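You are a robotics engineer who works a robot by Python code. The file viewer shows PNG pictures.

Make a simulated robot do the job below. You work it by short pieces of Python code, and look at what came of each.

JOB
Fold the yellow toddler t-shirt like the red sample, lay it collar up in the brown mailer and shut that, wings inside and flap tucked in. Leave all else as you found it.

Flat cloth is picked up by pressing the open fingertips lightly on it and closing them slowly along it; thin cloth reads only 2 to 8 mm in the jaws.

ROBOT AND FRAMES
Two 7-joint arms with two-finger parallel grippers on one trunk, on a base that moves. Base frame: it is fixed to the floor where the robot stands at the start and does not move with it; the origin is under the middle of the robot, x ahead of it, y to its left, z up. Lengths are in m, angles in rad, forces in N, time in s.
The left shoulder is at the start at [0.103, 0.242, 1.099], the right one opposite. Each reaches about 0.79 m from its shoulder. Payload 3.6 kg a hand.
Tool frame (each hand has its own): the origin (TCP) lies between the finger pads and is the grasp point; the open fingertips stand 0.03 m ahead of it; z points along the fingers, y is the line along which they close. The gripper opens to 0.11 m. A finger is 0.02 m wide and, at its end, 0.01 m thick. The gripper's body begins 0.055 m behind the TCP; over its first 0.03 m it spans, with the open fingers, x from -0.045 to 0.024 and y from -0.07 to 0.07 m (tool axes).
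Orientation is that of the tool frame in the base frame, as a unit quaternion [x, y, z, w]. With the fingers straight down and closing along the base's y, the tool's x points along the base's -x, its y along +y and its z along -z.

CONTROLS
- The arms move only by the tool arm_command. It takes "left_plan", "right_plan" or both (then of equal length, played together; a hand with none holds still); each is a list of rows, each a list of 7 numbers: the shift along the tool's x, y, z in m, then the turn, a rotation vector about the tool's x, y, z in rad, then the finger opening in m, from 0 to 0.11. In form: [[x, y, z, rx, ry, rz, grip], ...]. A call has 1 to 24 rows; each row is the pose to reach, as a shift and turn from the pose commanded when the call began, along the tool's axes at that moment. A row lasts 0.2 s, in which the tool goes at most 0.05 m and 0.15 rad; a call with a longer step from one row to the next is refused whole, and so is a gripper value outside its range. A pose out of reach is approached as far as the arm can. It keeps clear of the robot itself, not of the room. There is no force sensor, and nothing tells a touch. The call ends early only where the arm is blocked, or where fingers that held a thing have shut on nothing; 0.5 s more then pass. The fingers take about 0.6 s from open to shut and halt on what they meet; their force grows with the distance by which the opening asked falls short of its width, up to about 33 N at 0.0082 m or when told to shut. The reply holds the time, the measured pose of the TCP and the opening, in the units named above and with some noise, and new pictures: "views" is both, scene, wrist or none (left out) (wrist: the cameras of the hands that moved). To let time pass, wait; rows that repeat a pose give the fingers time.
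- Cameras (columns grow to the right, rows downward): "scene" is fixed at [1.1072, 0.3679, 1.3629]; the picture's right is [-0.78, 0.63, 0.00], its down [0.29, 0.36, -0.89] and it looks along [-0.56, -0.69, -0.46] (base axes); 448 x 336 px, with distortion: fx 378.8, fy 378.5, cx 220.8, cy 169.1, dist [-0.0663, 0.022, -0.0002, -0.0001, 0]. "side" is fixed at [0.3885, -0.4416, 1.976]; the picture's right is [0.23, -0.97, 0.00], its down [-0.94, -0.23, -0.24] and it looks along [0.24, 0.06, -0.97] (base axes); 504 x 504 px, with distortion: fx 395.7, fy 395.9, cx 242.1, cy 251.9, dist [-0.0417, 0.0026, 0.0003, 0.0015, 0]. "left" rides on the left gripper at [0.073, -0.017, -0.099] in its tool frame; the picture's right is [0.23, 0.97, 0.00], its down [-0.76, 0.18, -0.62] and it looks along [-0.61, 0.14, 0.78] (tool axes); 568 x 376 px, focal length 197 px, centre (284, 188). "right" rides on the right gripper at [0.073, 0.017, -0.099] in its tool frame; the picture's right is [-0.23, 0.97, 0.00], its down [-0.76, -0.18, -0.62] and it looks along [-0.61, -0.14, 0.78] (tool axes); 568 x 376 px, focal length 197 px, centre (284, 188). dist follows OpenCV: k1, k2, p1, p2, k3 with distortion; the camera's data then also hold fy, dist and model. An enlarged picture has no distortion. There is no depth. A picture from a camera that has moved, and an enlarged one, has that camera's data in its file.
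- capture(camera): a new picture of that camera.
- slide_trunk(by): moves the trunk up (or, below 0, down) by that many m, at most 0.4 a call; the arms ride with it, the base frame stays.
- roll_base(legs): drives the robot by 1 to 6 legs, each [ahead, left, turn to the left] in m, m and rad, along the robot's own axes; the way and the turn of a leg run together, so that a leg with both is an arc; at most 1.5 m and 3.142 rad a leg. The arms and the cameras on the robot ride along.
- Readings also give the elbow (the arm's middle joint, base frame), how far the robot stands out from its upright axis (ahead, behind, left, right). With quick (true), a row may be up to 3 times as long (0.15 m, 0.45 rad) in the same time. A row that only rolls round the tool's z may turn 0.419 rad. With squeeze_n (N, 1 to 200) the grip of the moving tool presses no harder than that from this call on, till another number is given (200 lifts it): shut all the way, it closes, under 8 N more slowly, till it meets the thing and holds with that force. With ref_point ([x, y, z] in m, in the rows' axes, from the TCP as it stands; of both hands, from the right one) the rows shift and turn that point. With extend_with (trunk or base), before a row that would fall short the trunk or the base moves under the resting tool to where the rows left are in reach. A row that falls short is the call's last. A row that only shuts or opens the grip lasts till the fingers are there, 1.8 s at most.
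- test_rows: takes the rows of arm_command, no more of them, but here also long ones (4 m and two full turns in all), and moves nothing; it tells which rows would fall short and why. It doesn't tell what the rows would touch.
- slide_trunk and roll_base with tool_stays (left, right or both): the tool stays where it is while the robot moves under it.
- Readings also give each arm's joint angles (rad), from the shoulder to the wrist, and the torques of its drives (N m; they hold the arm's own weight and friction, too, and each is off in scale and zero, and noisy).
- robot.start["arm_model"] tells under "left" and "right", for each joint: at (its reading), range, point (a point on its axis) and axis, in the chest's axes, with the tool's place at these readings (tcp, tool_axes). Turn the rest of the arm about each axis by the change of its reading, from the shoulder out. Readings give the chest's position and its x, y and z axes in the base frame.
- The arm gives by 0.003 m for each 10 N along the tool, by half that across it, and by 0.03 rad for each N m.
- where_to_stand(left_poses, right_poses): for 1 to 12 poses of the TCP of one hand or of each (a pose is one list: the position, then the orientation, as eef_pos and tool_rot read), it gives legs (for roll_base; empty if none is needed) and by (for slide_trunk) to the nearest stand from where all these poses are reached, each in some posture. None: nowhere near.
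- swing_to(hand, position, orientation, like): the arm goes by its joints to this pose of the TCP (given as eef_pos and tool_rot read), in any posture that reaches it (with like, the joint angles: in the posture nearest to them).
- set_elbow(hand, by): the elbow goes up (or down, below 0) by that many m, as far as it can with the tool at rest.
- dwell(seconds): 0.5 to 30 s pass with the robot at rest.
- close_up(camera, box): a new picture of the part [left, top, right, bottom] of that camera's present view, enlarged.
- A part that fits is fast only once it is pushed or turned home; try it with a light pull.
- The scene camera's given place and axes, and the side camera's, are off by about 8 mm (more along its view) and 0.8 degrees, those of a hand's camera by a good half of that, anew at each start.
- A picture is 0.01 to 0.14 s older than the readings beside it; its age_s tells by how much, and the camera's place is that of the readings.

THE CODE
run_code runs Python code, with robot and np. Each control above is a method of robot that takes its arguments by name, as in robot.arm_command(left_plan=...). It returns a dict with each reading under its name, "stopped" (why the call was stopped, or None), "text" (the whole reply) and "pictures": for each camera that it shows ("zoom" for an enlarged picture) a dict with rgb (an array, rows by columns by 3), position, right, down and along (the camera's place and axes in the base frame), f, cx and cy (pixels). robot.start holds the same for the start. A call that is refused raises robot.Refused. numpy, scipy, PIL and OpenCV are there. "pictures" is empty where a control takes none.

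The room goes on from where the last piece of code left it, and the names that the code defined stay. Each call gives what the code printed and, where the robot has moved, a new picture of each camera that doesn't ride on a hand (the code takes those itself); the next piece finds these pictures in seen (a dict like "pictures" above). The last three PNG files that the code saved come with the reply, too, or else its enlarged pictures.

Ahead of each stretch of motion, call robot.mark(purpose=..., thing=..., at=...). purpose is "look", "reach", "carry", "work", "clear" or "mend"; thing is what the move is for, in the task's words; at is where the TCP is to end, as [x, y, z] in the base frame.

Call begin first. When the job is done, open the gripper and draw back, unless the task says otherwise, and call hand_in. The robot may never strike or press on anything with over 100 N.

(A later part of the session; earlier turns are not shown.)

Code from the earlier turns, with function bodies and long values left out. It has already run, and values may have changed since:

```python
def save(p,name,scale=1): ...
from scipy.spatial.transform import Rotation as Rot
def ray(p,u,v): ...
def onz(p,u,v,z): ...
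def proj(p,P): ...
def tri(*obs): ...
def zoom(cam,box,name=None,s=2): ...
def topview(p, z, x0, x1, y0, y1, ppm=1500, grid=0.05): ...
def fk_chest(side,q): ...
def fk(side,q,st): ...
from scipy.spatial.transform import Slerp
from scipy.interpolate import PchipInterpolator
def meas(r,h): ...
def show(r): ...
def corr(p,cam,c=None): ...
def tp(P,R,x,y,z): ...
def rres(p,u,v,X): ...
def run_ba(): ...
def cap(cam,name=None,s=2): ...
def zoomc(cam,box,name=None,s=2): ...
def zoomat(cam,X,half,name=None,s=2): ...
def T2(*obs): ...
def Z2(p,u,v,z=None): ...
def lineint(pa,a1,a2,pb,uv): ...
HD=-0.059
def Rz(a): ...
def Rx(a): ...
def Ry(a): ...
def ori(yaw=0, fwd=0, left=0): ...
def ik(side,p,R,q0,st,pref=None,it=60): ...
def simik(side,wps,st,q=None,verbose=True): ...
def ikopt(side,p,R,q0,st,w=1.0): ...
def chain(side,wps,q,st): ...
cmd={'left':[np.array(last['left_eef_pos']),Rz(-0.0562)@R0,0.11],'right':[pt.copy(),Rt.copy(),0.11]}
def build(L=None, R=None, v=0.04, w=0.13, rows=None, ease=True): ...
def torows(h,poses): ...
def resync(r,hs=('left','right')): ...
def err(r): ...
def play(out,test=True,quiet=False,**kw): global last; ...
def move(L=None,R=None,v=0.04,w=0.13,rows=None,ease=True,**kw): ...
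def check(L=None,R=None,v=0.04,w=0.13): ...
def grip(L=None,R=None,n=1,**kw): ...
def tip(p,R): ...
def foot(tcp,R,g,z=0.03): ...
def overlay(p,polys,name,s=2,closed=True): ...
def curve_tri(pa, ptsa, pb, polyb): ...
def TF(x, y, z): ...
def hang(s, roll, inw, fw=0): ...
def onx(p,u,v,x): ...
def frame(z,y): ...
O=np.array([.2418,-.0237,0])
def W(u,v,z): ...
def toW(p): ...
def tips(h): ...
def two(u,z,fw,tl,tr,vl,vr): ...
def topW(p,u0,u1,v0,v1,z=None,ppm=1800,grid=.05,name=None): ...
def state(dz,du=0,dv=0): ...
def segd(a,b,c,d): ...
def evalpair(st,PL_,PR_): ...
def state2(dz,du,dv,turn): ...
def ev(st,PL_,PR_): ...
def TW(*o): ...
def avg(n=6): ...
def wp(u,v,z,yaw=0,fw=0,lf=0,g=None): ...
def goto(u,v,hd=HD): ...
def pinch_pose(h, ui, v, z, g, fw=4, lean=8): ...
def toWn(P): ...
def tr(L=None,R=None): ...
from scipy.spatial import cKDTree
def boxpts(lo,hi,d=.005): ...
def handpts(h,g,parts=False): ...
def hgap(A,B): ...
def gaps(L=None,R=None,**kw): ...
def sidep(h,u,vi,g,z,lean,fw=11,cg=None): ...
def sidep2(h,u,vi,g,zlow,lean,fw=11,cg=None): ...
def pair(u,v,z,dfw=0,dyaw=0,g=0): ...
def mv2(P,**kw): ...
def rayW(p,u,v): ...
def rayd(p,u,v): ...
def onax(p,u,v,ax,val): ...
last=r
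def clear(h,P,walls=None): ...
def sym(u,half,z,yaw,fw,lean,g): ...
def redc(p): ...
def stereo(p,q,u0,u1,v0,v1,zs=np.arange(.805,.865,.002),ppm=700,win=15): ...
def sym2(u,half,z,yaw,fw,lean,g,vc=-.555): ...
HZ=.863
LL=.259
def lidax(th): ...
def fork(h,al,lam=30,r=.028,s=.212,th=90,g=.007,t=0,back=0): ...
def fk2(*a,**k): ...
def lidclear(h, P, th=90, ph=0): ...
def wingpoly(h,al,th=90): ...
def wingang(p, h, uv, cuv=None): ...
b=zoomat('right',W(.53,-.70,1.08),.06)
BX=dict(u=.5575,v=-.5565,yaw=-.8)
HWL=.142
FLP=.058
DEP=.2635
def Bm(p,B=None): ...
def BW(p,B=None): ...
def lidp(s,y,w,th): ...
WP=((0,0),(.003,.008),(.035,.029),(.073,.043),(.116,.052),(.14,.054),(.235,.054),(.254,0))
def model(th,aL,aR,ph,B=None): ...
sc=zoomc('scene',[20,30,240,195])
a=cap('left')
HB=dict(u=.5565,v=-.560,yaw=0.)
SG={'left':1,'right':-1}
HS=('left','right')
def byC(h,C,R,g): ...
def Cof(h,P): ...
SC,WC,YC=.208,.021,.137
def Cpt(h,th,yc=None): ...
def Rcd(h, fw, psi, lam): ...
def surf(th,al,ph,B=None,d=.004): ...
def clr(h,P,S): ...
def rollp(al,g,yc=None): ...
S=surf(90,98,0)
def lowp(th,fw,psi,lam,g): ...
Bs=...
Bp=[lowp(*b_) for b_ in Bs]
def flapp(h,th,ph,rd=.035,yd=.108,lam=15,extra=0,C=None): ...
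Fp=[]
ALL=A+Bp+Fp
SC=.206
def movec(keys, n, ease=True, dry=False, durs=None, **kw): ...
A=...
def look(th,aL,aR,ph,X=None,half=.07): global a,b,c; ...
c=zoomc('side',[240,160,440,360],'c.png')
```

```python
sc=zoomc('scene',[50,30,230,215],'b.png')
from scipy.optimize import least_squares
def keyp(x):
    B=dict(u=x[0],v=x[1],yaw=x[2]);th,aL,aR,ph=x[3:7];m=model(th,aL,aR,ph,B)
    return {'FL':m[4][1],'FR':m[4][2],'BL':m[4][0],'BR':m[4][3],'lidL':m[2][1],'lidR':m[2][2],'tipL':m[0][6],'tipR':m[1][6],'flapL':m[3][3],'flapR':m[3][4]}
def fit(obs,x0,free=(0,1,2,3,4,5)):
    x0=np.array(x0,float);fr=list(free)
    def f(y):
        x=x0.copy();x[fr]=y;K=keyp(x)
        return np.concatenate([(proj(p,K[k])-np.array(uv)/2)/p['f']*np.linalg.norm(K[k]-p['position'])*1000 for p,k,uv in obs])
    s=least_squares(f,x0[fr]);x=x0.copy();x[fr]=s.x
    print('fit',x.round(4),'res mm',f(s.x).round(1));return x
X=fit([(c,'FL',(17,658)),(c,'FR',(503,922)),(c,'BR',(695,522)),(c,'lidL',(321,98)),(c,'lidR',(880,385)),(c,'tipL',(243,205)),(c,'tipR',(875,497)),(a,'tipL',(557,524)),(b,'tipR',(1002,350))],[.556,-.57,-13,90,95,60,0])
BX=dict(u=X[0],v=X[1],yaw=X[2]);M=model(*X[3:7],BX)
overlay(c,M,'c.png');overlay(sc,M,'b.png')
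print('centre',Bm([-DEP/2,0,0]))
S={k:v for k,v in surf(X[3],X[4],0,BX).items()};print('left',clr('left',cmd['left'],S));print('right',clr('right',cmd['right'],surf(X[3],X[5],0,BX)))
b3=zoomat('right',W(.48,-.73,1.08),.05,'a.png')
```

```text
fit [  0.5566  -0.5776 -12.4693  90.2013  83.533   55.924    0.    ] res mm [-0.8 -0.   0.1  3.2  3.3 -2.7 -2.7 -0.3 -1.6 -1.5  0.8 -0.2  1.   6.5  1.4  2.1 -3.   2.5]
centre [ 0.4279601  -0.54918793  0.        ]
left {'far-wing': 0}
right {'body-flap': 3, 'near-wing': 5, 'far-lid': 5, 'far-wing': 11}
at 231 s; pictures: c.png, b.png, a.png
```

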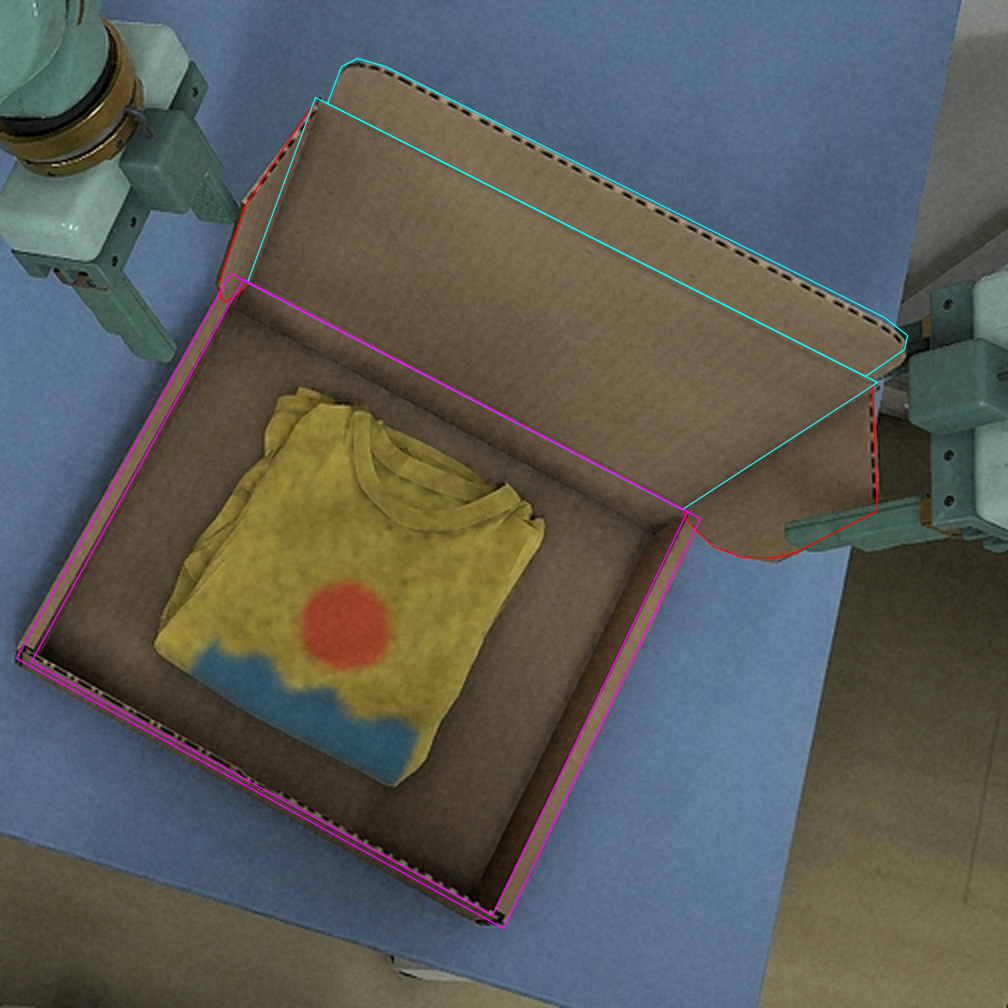

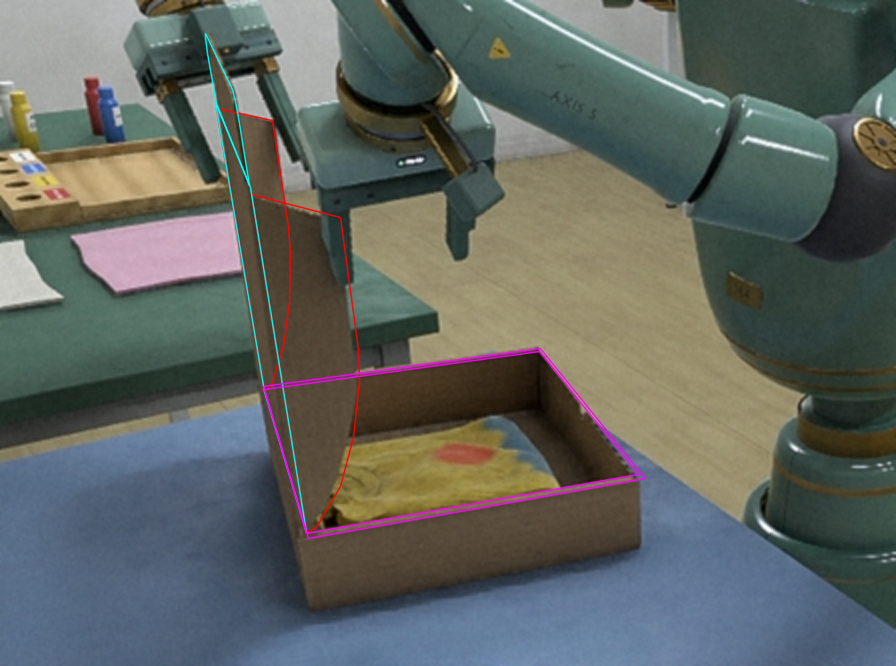

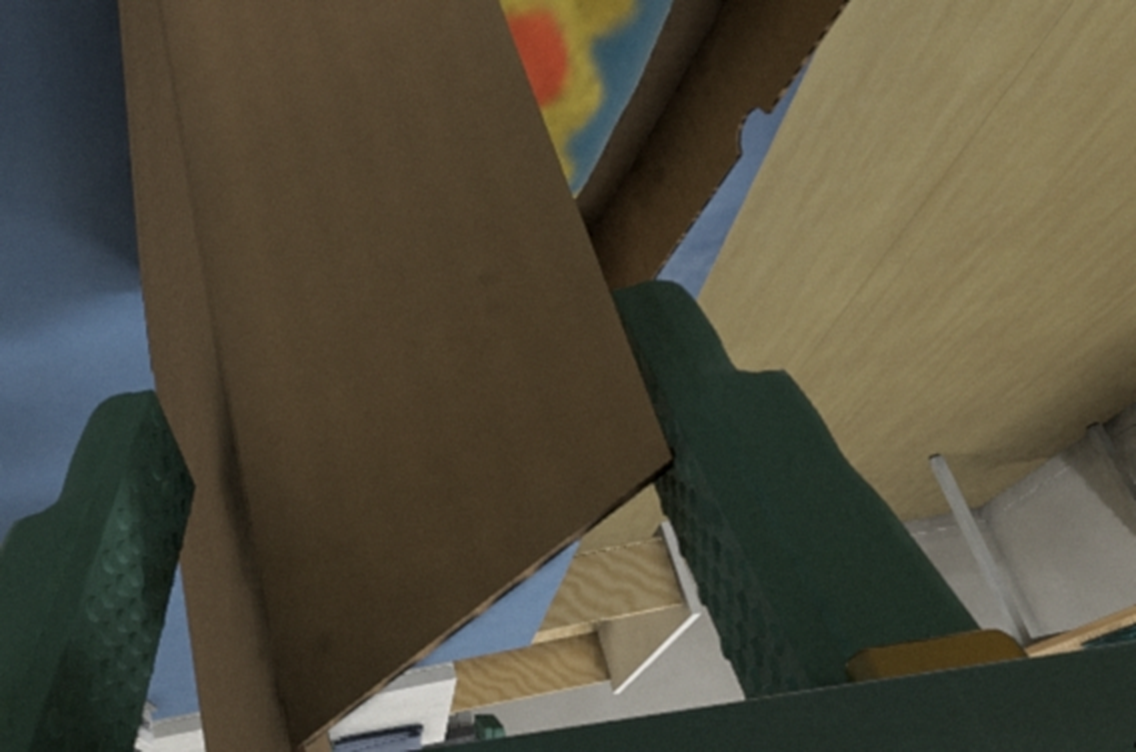

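```python
def RB(B): return Rz(HD+np.radians(B['yaw']))
def flapgrip(ph,B,th=90,y=-.06,r=.018,lam=30,g=0,back=0,dz=0,h='right'):
    es,en=lidax(th);f=np.radians(ph);l=np.radians(lam);ef=np.cos(f)*es+np.sin(f)*en;eo=np.array([0,SG[h],0.])
    z=-np.cos(l)*ef-np.sin(l)*eo;x=np.cos(l)*eo-np.sin(l)*ef;R=RB(B)@np.stack([x,np.cross(z,x),z],1)
    return (tip(BW(lidp(LL,y,0,th)+r*ef+back*ef+[0,0,dz],B),R),R,g)
def sideg(h,B,th,ov,g,wn=None,s=.205,lam=90,tau=0):
    # fingers point inward; near pad wn in front of the lid's mid-plane (default: far pad flush behind the lid); tips ov inside the crease
    es,en=lidax(th);eo=np.array([0,SG[h],0.]);l,t=np.radians([lam,tau]);wn=g-.0015 if wn is None else wn
    zi=-np.cos(t)*eo+np.sin(t)*en;z=np.sin(l)*zi-np.cos(l)*es;x=-np.cos(l)*zi-np.sin(l)*es;R=RB(B)@np.stack([x,np.cross(z,x),z],1)
    return (tip(BW(lidp(s,SG[h]*(HWL-ov),wn-g/2,th),B),R),R,g)
B0=dict(u=.56,v=-.561,yaw=0.)
def shift(P,dB,B,g=None,R=None): return (P[0]+RB(B)@np.array(dB),P[1] if R is None else R,P[2] if g is None else g)
Rw=[shift(cmd['right'],[-.002,-.022,.022],BX),shift(cmd['right'],[-.002,-.04,.075],BX,.062),flapgrip(0,BX,y=-.15,g=.045,back=.075),flapgrip(0,BX,y=-.075,g=.036,back=.062)]
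Lw=[shift(cmd['left'],[-.002,.02,.003],BX),shift(cmd['left'],[0,.05,.005],BX,.062),sideg('left',B0,90,-.07,.056,.042,lam=60),sideg('left',B0,90,-.06,.051,.0415,lam=80)]
o=build(Lw,Rw,v=[.014,.025,.03,.03]);SL=surf(90,83,0,BX);SR=surf(90,56,0,BX)
for x,y in zip(o['left'],o['right']): print(clr('left',x,SL),clr('right',y,SR))
FB=[flapgrip(0,BX),flapgrip(0,B0)]+[flapgrip(p,B0) for p in(25,50,75,102)]
print(tr(Lw+[Lw[-1]]*len(FB),Rw+FB))
for p,ph in zip(FB[1:],(0,25,50,75,102)): print(ph,clr('right',(p[0],p[1],.003),surf(90,56,ph,B0)))
simik('right',Rw[-1:]+FB,last)
SS=[[sideg(h,B0,th,ov,g,wn,lam=80) for h in HS] for th,ov,g,wn in((90,-.04,.051,.0415),(90,.048,.045,None),(60,.048,.045,None),(40,.048,.045,None),(23,.048,.045,None),(23,.048,.063,None),(23,-.04,.063,None))]
print(tr([p[0] for p in SS],[p[1] for p in SS]));simik('left',[p[0] for p in SS],last);simik('right',[p[1] for p in SS],last)
```

```text
{'far-wing': 3} {'body-flap': 7, 'near-wing': 7, 'far-lid': 5, 'far-wing': 9}
{'far-wing': 11} {'body-flap': 15, 'near-wing': 11, 'far-lid': 4, 'far-wing': 5}
{} {'near-wing': 15, 'far-lid': 4, 'far-wing': 4}
{} {'far-lid': 14, 'far-wing': 13}
{} {}
{} {}
{} {}
{} {}
{} {}
{} {}
{} {}
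{} {}
every row is in reach
0 {'near-lid': 13, 'near-flap': 2, 'far-lid': 13, 'far-flap': 2}
25 {'near-lid': 13, 'near-flap': 2, 'far-lid': 13, 'far-flap': 2}
50 {'near-lid': 13, 'near-flap': 2, 'far-lid': 13, 'far-flap': 2}
75 {'near-lid': 13, 'near-flap': 2, 'far-lid': 13, 'far-flap': 2}
102 {'near-lid': 11, 'near-flap': 2, 'far-lid': 13, 'far-flap': 2}
right [ 0.739 -0.72   1.228] q [ 1.98  0.4  -1.41  1.06  2.56 -1.82 -0.05] err 0.000 elbow [ 0.48 -0.95  1.29]
right [ 0.743 -0.705  1.166] q [ 1.87  0.42 -1.42  1.16  2.42 -1.67 -0.09] err 0.000 elbow [ 0.48 -0.95  1.26]
right [ 0.763 -0.692  1.166] q [ 1.85  0.24 -1.37  0.82  2.55 -1.87 -0.35] err 0.000 elbow [ 0.5  -0.9   1.26]
right [ 0.745 -0.691  1.162] q [ 1.79  0.52 -1.35  1.47  2.   -1.38 -0.34] err 0.000 elbow [ 0.47 -0.98  1.23]
right [ 0.73 -0.69  1.15] q [ 1.66  0.67 -1.34  1.86  1.34 -1.1  -0.21] err 0.000 elbow [ 0.45 -1.02  1.2 ]
right [ 0.721 -0.689  1.133] q [ 1.38  0.72 -1.28  2.05  0.57 -0.97 -0.08] err 0.000 elbow [ 0.43 -1.03  1.13]
right [ 0.72  -0.689  1.113] q [ 1.01  0.66 -1.14  1.98 -0.41 -0.69  0.04] err 0.000 elbow [ 0.4  -1.02  1.05]
every row is in reach
left [ 0.764 -0.405  1.073] q [ 1.07  0.44 -0.24  0.92  2.6  -2.09 -0.62] err 0.000 elbow [ 0.49 -0.24  1.06]
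left [ 0.754 -0.492  1.073] q [ 1.    0.32 -0.25  1.12  2.4  -1.87 -0.61] err 0.000 elbow [ 0.49 -0.27  1.03]
left [ 0.652 -0.486  1.035] q [ 0.54  0.31 -0.04  1.72  2.24 -1.79 -0.99] err 0.000 elbow [ 0.39 -0.27  0.94]
left [ 0.601 -0.483  0.982] q [ 0.28  0.19  0.1   1.85  2.2  -1.85 -1.41] err 0.000 elbow [ 0.31 -0.29  0.9 ]
left [ 0.574 -0.482  0.926] q [ 0.15  0.06  0.19  1.81  2.2  -1.95 -1.85] err 0.000 elbow [ 0.27 -0.33  0.89]
left [ 0.57  -0.481  0.918] q [ 0.13  0.05  0.2   1.79  2.2  -1.95 -1.88] err 0.000 elbow [ 0.27 -0.33  0.89]
left [ 0.575 -0.393  0.918] q [ 0.15  0.26  0.28  1.68  2.45 -2.03 -1.88] err 0.000 elbow [ 0.27 -0.26  0.9 ]
right [ 0.739 -0.827  1.073] q [ 1.2   0.56 -0.7   0.88  2.84 -1.84 -0.85] err 0.000 elbow [ 0.44 -1.    1.09]
right [ 0.739 -0.739  1.073] q [ 1.15  0.47 -0.73  1.07  2.66 -1.57 -0.86] err 0.000 elbow [ 0.45 -0.97  1.07]
right [ 0.637 -0.733  1.035] q [ 0.69  0.65 -0.51  1.69  2.4  -1.27 -1.32] err 0.000 elbow [ 0.35 -1.02  1.  ]
right [ 0.586 -0.73   0.982] q [ 0.38  0.61 -0.36  1.83  2.3  -1.23 -1.76] err 0.000 elbow [ 0.28 -1.01  0.96]
right [ 0.559 -0.728  0.926] q [ 0.19  0.49 -0.26  1.79  2.29 -1.3  -2.2 ] err 0.000 elbow [ 0.23 -0.97  0.93]
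right [ 0.556 -0.728  0.918] q [ 0.18  0.49 -0.26  1.78  2.29 -1.31 -2.23] err 0.000 elbow [ 0.23 -0.97  0.93]
right [ 0.55  -0.816  0.918] q [ 0.15  0.63 -0.14  1.67  2.55 -1.49 -2.28] err 0.000 elbow [ 0.22 -1.01  0.95]
at 231 s; pictures: scene, side
```

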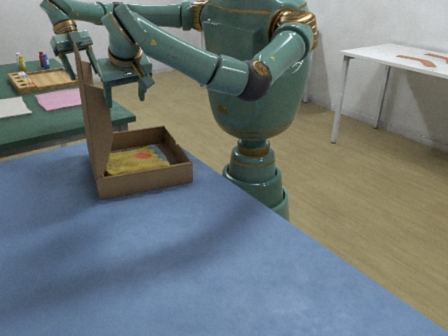

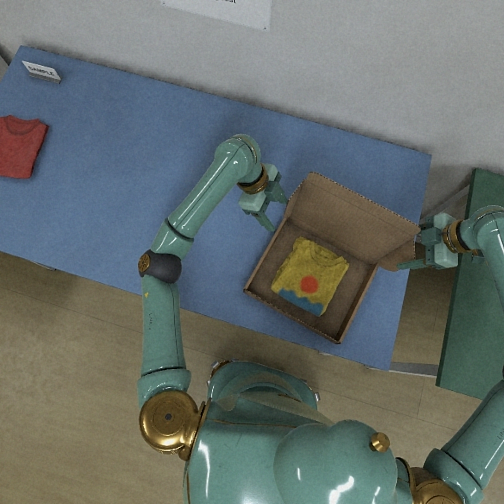

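```python
robot.mark(purpose='mend',thing='brown mailer, take its flap to turn it square again',at=[float(x) for x in flapgrip(0,BX)[0]])
Rw=[shift(cmd['right'],[0,-.022,.022],BX),shift(cmd['right'],[0,-.04,.075],BX,.062),flapgrip(0,BX,y=-.15,g=.045,back=.072),flapgrip(0,BX,y=-.082,g=.036,back=.056)]
Lw=[shift(cmd['left'],[-.002,.02,.003],BX),shift(cmd['left'],[0,.045,.003],BX,.062),sideg('left',B0,90,-.065,.056,.044,lam=50),sideg('left',B0,90,-.06,.051,.0415,lam=65)]
r=move(L=Lw,R=Rw,v=[.014,.025,.03,.028])
M=model(90,80,56,0,BX)
a=zoomat('left',BW(lidp(.22,HWL,.02,90),BX),.07);overlay(a,M[:4],'a.png')
b=zoomat('right',BW(lidp(.28,-.08,0,90),BX),.06);overlay(b,M[:4],'b.png')
c=zoomc('side',[240,160,440,360]);overlay(c,M,'c.png')
```

```text
t 233.5 rows 11
left at [ 0.7657 -0.386   1.0805] d(mm) [ 0.4  1.  -0.2] dR [-0.001 -0.    -0.005] open 0.0525 q [ 1.17  0.51 -0.33  0.97  2.51 -2.17 -0.5 ] tau [16.44, 2.65, 3.58, 4.81]
right at [ 0.7371 -0.7266  1.2217] d(mm) [ 0.2 -0.1 -0.3] dR [0.007 0.001 0.001] open 0.0355 q [ 1.98  0.43 -1.42  1.09  2.56 -1.8  -0.06] tau [16.47, -0.31, 6.56, -0.2]
at 234 s; pictures: scene, side, a.png, b.png, c.png
```

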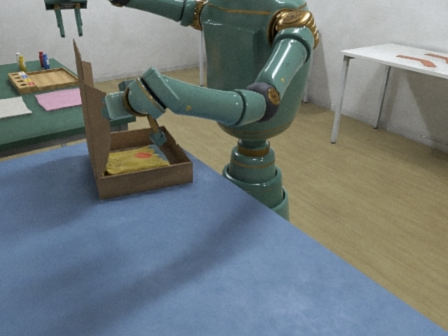

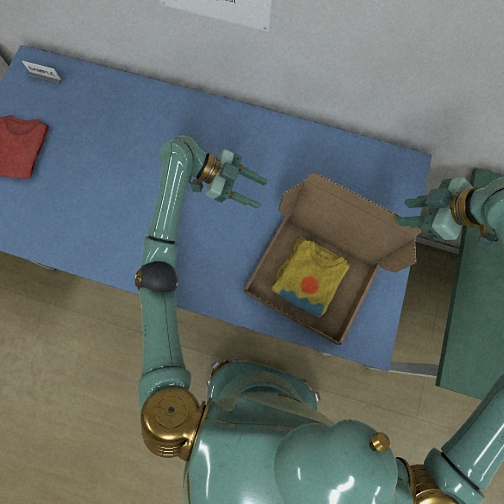

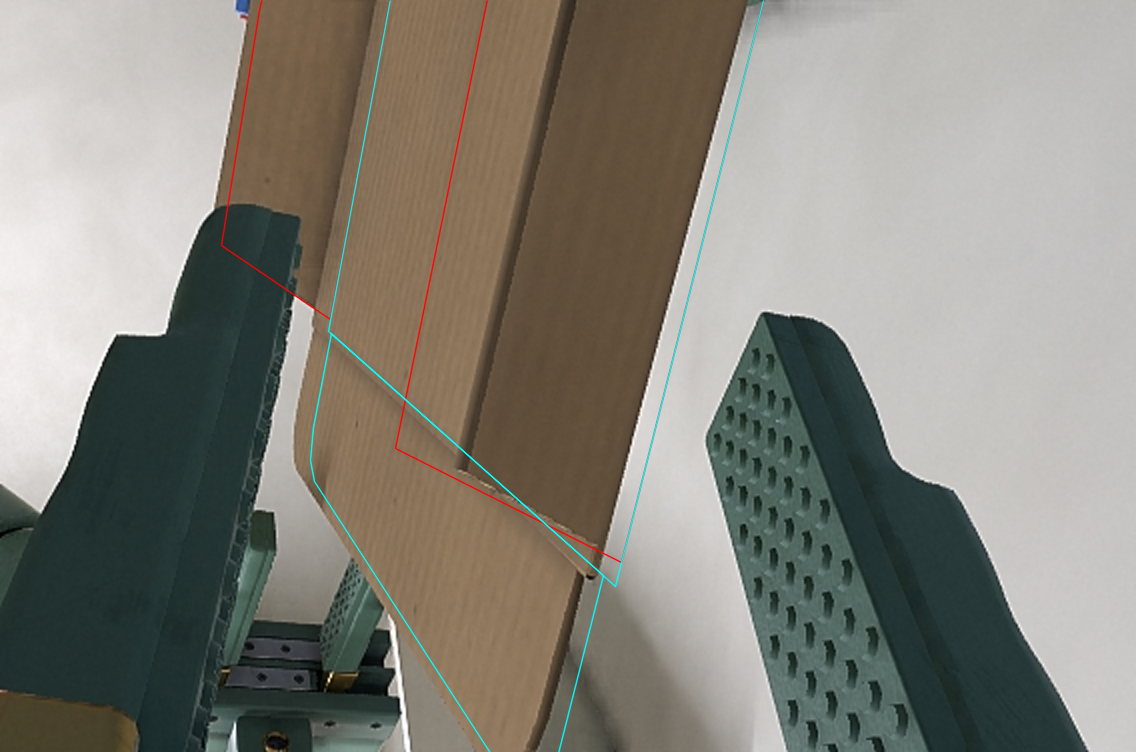

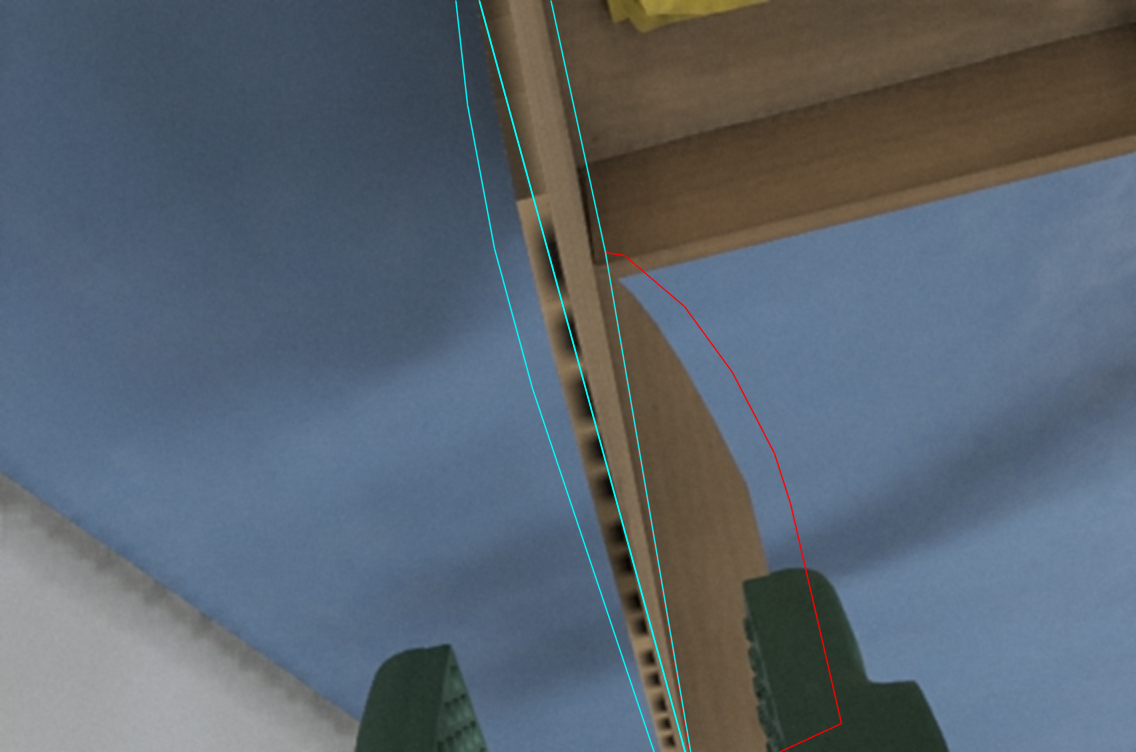

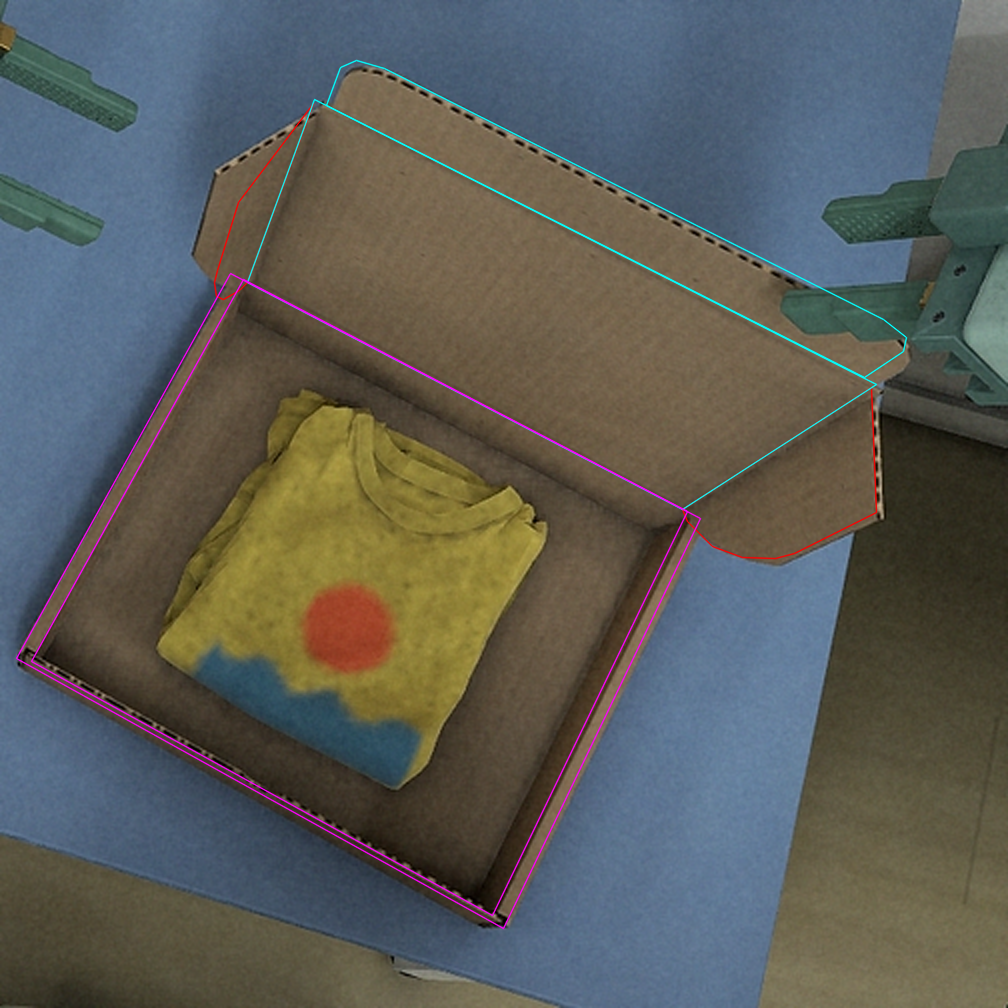

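```python
X=fit([(c,'FL',(19,660)),(c,'FR',(505,924)),(c,'BR',(697,524)),(c,'lidL',(320,106)),(c,'lidR',(883,391)),(c,'tipL',(216,172)),(c,'tipR',(882,517)),(a,'tipL',(463,469)),(a,'lidL',(592,579)),(a,'lidR',(316,325))],X)
BX=dict(u=X[0],v=X[1],yaw=X[2]);TH=X[3]
for uv in((535,202),(585,395),(640,627),(668,745)):
    o_,d_=rayd(b,*uv);P_=o_+d_*(HZ+LL+FLP-o_[2])/d_[2];print('flap top in box frame',(Rz(-np.radians(BX['yaw']))@(P_-[BX['u'],BX['v'],0])).round(4))
print('lid corner L',TW((a,592,579),(c,320,106)))
```

```text
fit [  0.5558  -0.5804 -12.7652  89.5507  57.4863  54.05     0.    ] res mm [-0.4 -1.  -0.1  3.8  4.4 -1.6 -0.8 -0.8 -1.9  0.5 -1.7  1.3  0.2  1.3 -0.3  1.6  2.2  0.1  1.5  1.5]
flap top in box frame [-0.0044 -0.1356  1.18  ]
flap top in box frame [-0.0043 -0.1124  1.18  ]
flap top in box frame [-0.0033 -0.0657  1.18  ]
flap top in box frame [-0.0024 -0.0254  1.18  ]
lid corner L (array([ 0.5837, -0.4425,  1.1228]), [0.0004, 0.0004])
at 234 s; pictures: none, as the robot has not moved
```

```python
r=move(R=[flapgrip(0,BX,th=89.4,y=-.066,g=.028,back=.02),flapgrip(0,BX,th=89.4,g=.012)],v=[.02,.01],quiet=True)
r=grip(R=0);
def Bmix(t): 
    c0=Bm([-DEP/2,0,0],BX);c1=Bm([-DEP/2,0,0],B0);yw=BX['yaw']*(1-t)+B0['yaw']*t;hc=c0*(1-t)+c1*t+Rz(np.radians(yw))@[DEP/2,0,0]
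    return dict(u=hc[0],v=hc[1],yaw=yw)
r=move(R=[flapgrip(0,Bmix(t),th=89.4+.6*t) for t in(.5,1)],rows=7)
M=model(90,57,54,0,B0)
a=zoomat('left',BW(lidp(.24,HWL-.03,.02,90),B0),.08);overlay(a,M[:4],'a.png')
b=zoomc('scene',[20,10,260,200]);overlay(b,M,'b.png')
c=zoomc('side',[240,160,440,360]);overlay(c,M,'c.png')
```

```text
t 235.6 rows 1
left at [ 0.7658 -0.3855  1.0804] d(mm) [ 0.5  1.5 -0.3] dR [-0.001  0.001 -0.002] open 0.0525 q [ 1.16  0.51 -0.33  0.96  2.51 -2.17 -0.5 ] tau [16.45, 2.74, 3.86, 4.5]
right at [ 0.7387 -0.7067  1.1663] d(mm) [0.2 0.3 0.3] dR [ 0.004 -0.003 -0.001] open 0.0023 q [ 1.89  0.45 -1.46  1.22  2.42 -1.62 -0.09] tau [16.27, 0.27, 5.98, -0.15]
t 237.2 rows 7
left at [ 0.766  -0.3855  1.0803] d(mm) [ 0.7  1.5 -0.4] dR [-0.001  0.001 -0.002] open 0.0525 q [ 1.16  0.51 -0.33  0.97  2.51 -2.17 -0.5 ] tau [16.62, 2.75, 3.64, 4.46]
right at [ 0.7636 -0.6913  1.1656] d(mm) [ 0.3  0.3 -0.4] dR [ 0.002  0.003 -0.   ] open 0.0023 q [ 1.86  0.25 -1.4   0.83  2.57 -1.85 -0.36] tau [18.58, 0.46, 5.85, 0.49]
at 237 s; pictures: scene, side, a.png, b.png, c.png
```

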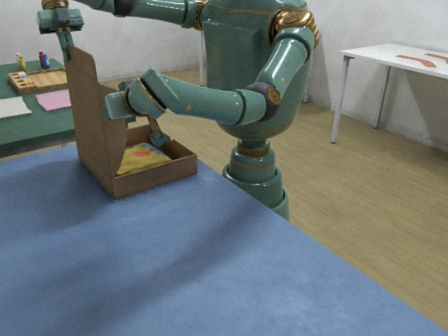

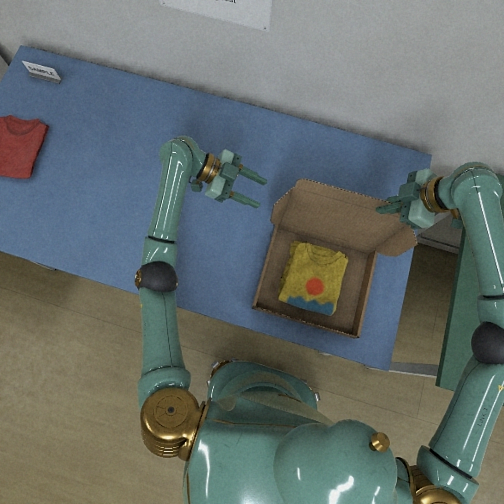

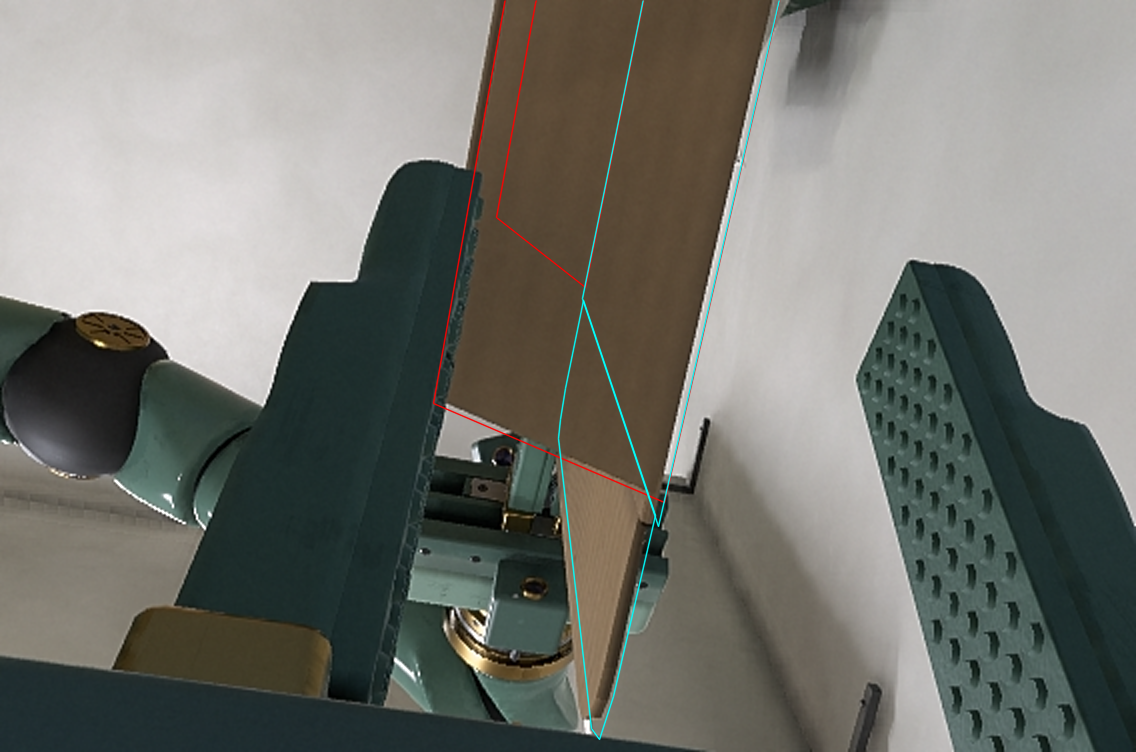

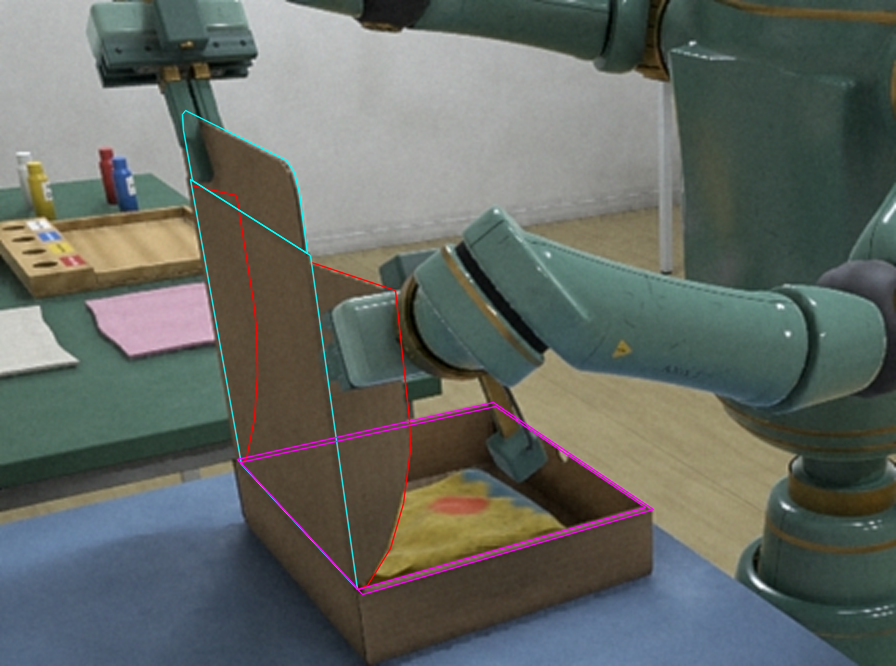

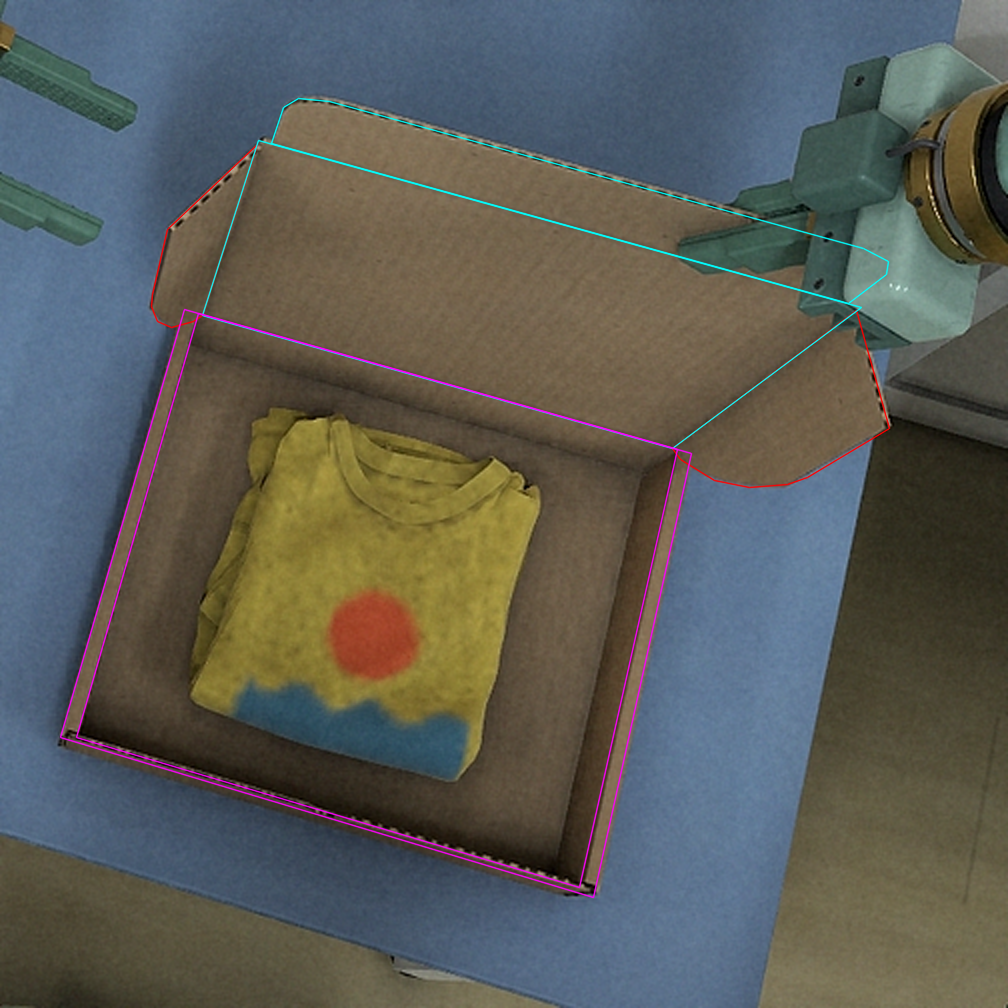

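```python
robot.mark(purpose='work',thing='brown mailer, crease the front flap',at=[float(x) for x in flapgrip(102,B0)[0]])
r=move(R=[flapgrip(8,B0,dz=-.0025)]+[flapgrip(p,B0,dz=-.003) for p in(22,36,50)],w=.11)
M=model(90,57,54,50,B0)
a=zoomat('left',BW(lidp(.27,HWL-.03,.02,90),B0),.06);overlay(a,M[:4],'a.png')
b=zoomc('scene',[20,10,260,200]);overlay(b,M,'b.png')
```

```text
t 239.4 rows 8
left at [ 0.7649 -0.386   1.081 ] d(mm) [-0.4  1.   0.3] dR [-0.001 -0.    -0.005] open 0.0525 q [ 1.16  0.51 -0.33  0.96  2.51 -2.17 -0.5 ] tau [15.84, 3.03, 4.03, 4.67]
right at [ 0.7276 -0.6892  1.1527] d(mm) [-2.1  0.4  5.4] dR [ 0.002 -0.01  -0.008] open 0.0023 q [ 1.67  0.67 -1.36  1.88  1.32 -1.1  -0.18] tau [10.21, 0.04, 3.21, 0.09]
at 239 s; pictures: scene, side, a.png, b.png
```

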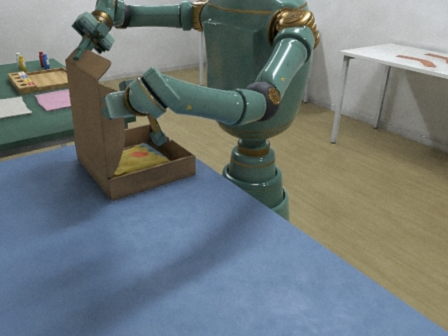

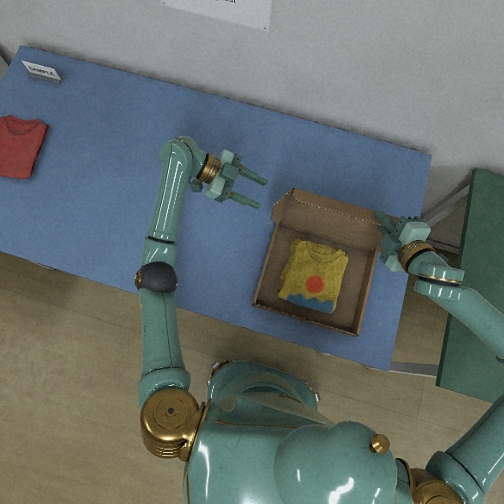

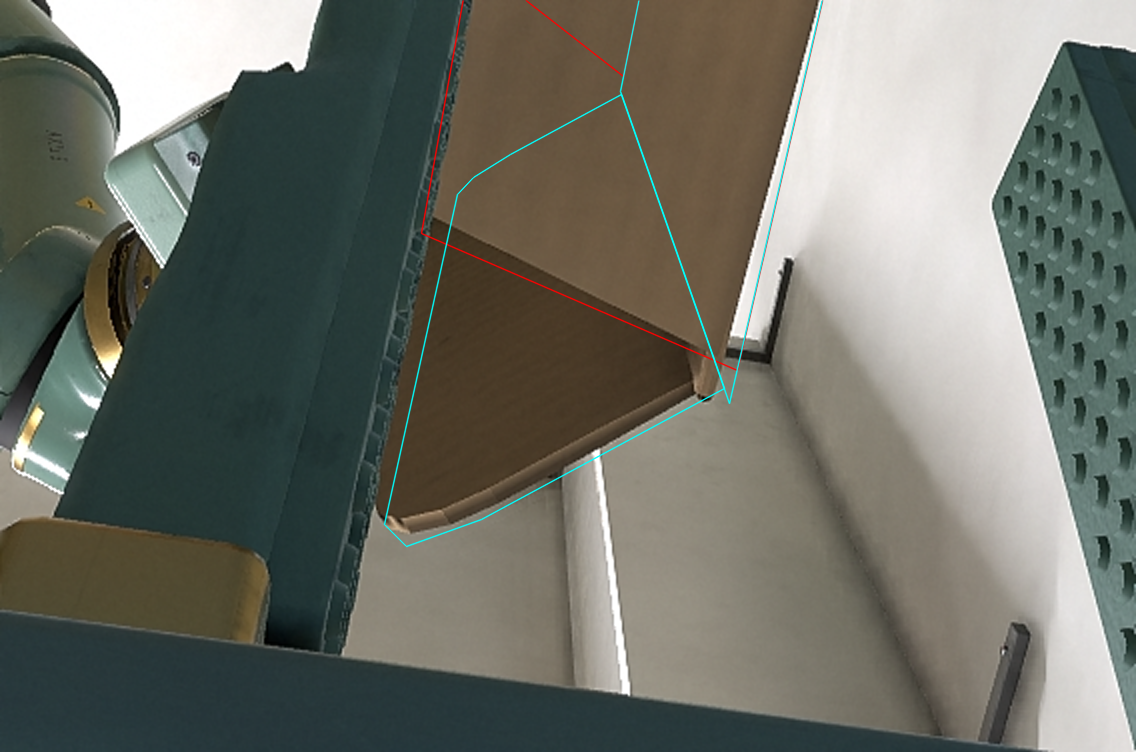

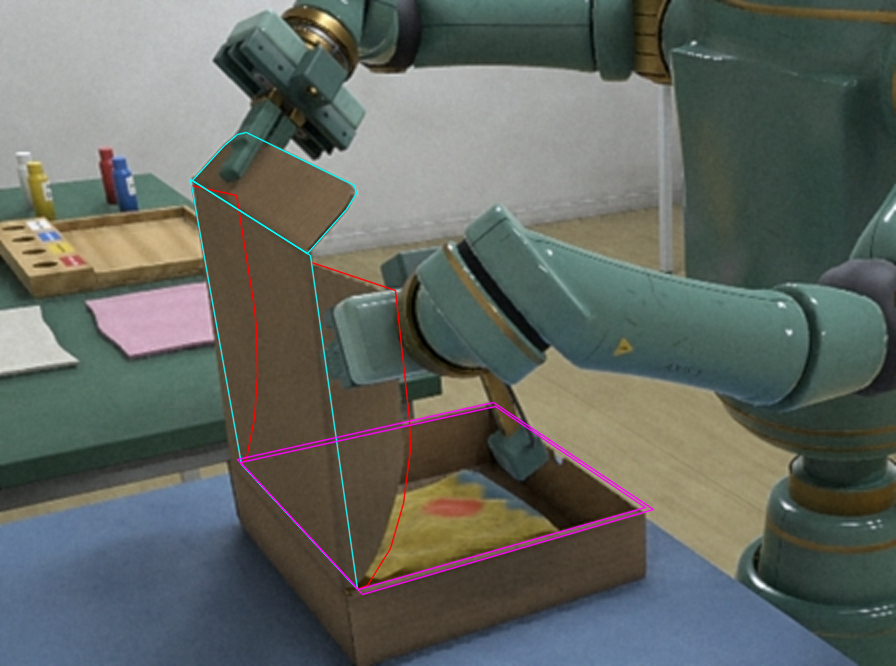

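```python
r=move(R=[flapgrip(p,B0,dz=d) for p,d in((63,-.001),(76,-.0003),(89,.0004),(102,.001))],w=.11)
M=model(90,57,54,102,B0)
b=zoomc('scene',[20,10,260,200]);overlay(b,M,'b.png')
c=zoomc('side',[240,160,440,360]);overlay(c,M,'c.png')
```

```text
t 241.7 rows 9
left at [ 0.7652 -0.3859  1.0805] d(mm) [-0.1  1.1 -0.2] dR [ 0.     0.    -0.001] open 0.0525 q [ 1.16  0.51 -0.33  0.97  2.51 -2.17 -0.5 ] tau [16.02, 2.46, 4.05, 4.54]
right at [ 0.7184 -0.6886  1.1159] d(mm) [-2.   0.5  2. ] dR [0.002 0.    0.007] open 0.0023 q [ 1.02  0.67 -1.15  1.99 -0.39 -0.7   0.05] tau [11.02, 1.85, 5.06, 2.07]
at 242 s; pictures: scene, side, b.png, c.png
```

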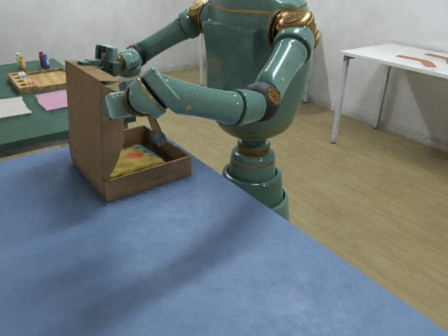

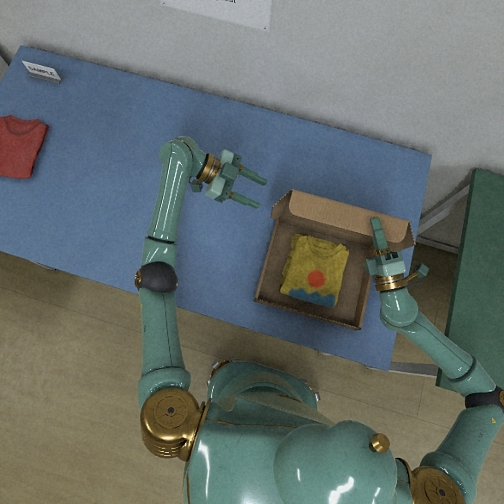

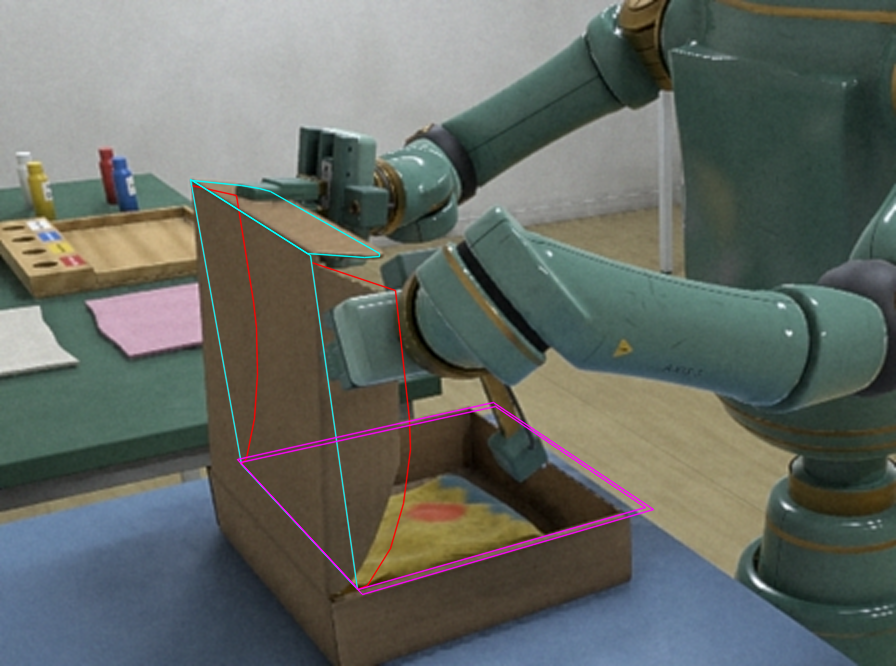

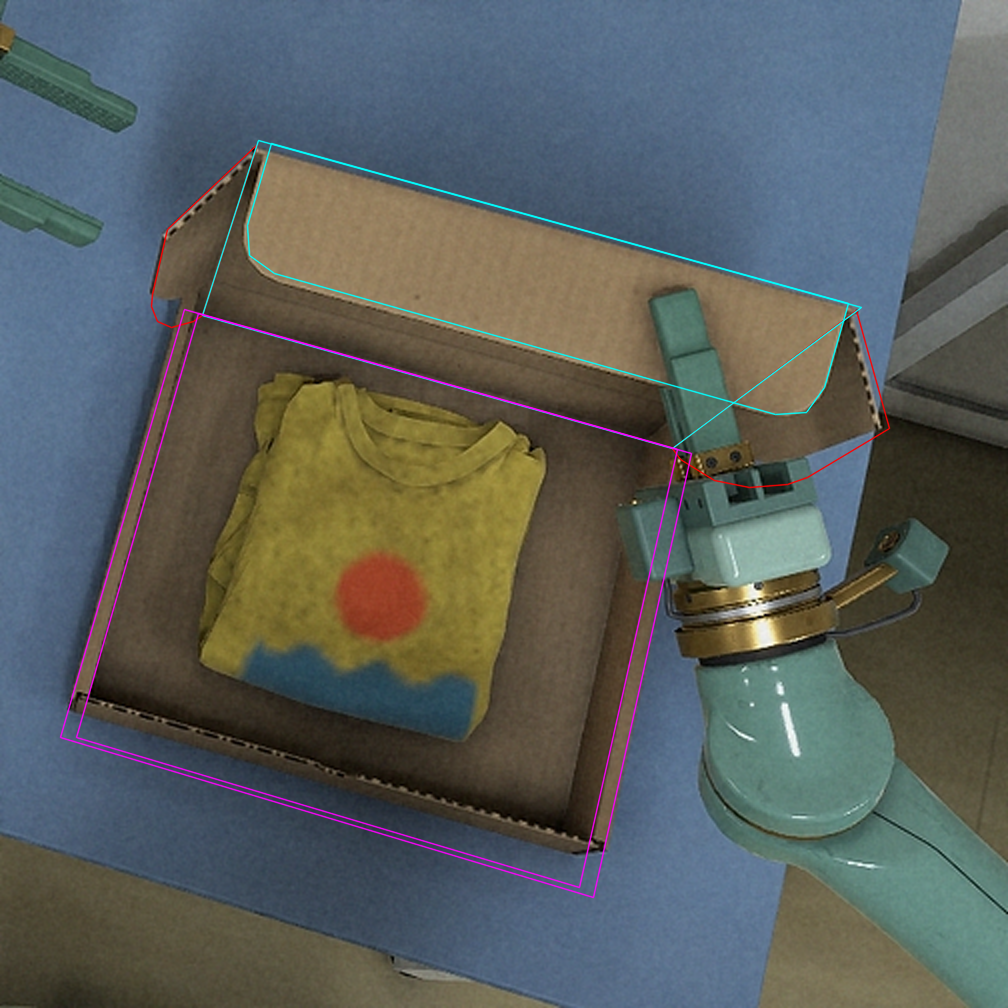

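```python
robot.mark(purpose='mend',thing='brown mailer, draw it back to its place',at=[float(x) for x in flapgrip(26,B0)[0]])
r=move(R=[flapgrip(p,B0,dz=d) for p,d in((88,.0008),(74,.0004),(60,.0003),(46,.0012),(36,.0025),(26,.0026))],w=.125)
M=model(90,57,54,26,B0)
b=zoomc('scene',[20,10,260,200]);overlay(b,M,'b.png')
c=zoomc('side',[240,160,440,360]);overlay(c,M,'c.png')
```

```text
t 244.4 rows 11
left at [ 0.7658 -0.3859  1.0803] d(mm) [ 0.5  1.1 -0.4] dR [ 0.     0.    -0.001] open 0.0525 q [ 1.16  0.51 -0.33  0.96  2.51 -2.17 -0.5 ] tau [16.59, 2.61, 3.92, 4.55]
right at [ 0.7441 -0.6897  1.1644] d(mm) [0.  0.8 0.3] dR [ 0.003 -0.001 -0.004] open 0.0023 q [ 1.79  0.53 -1.36  1.49  1.98 -1.36 -0.34] tau [17.39, -0.62, 7.82, -0.64]
at 245 s; pictures: scene, side, b.png, c.png
```

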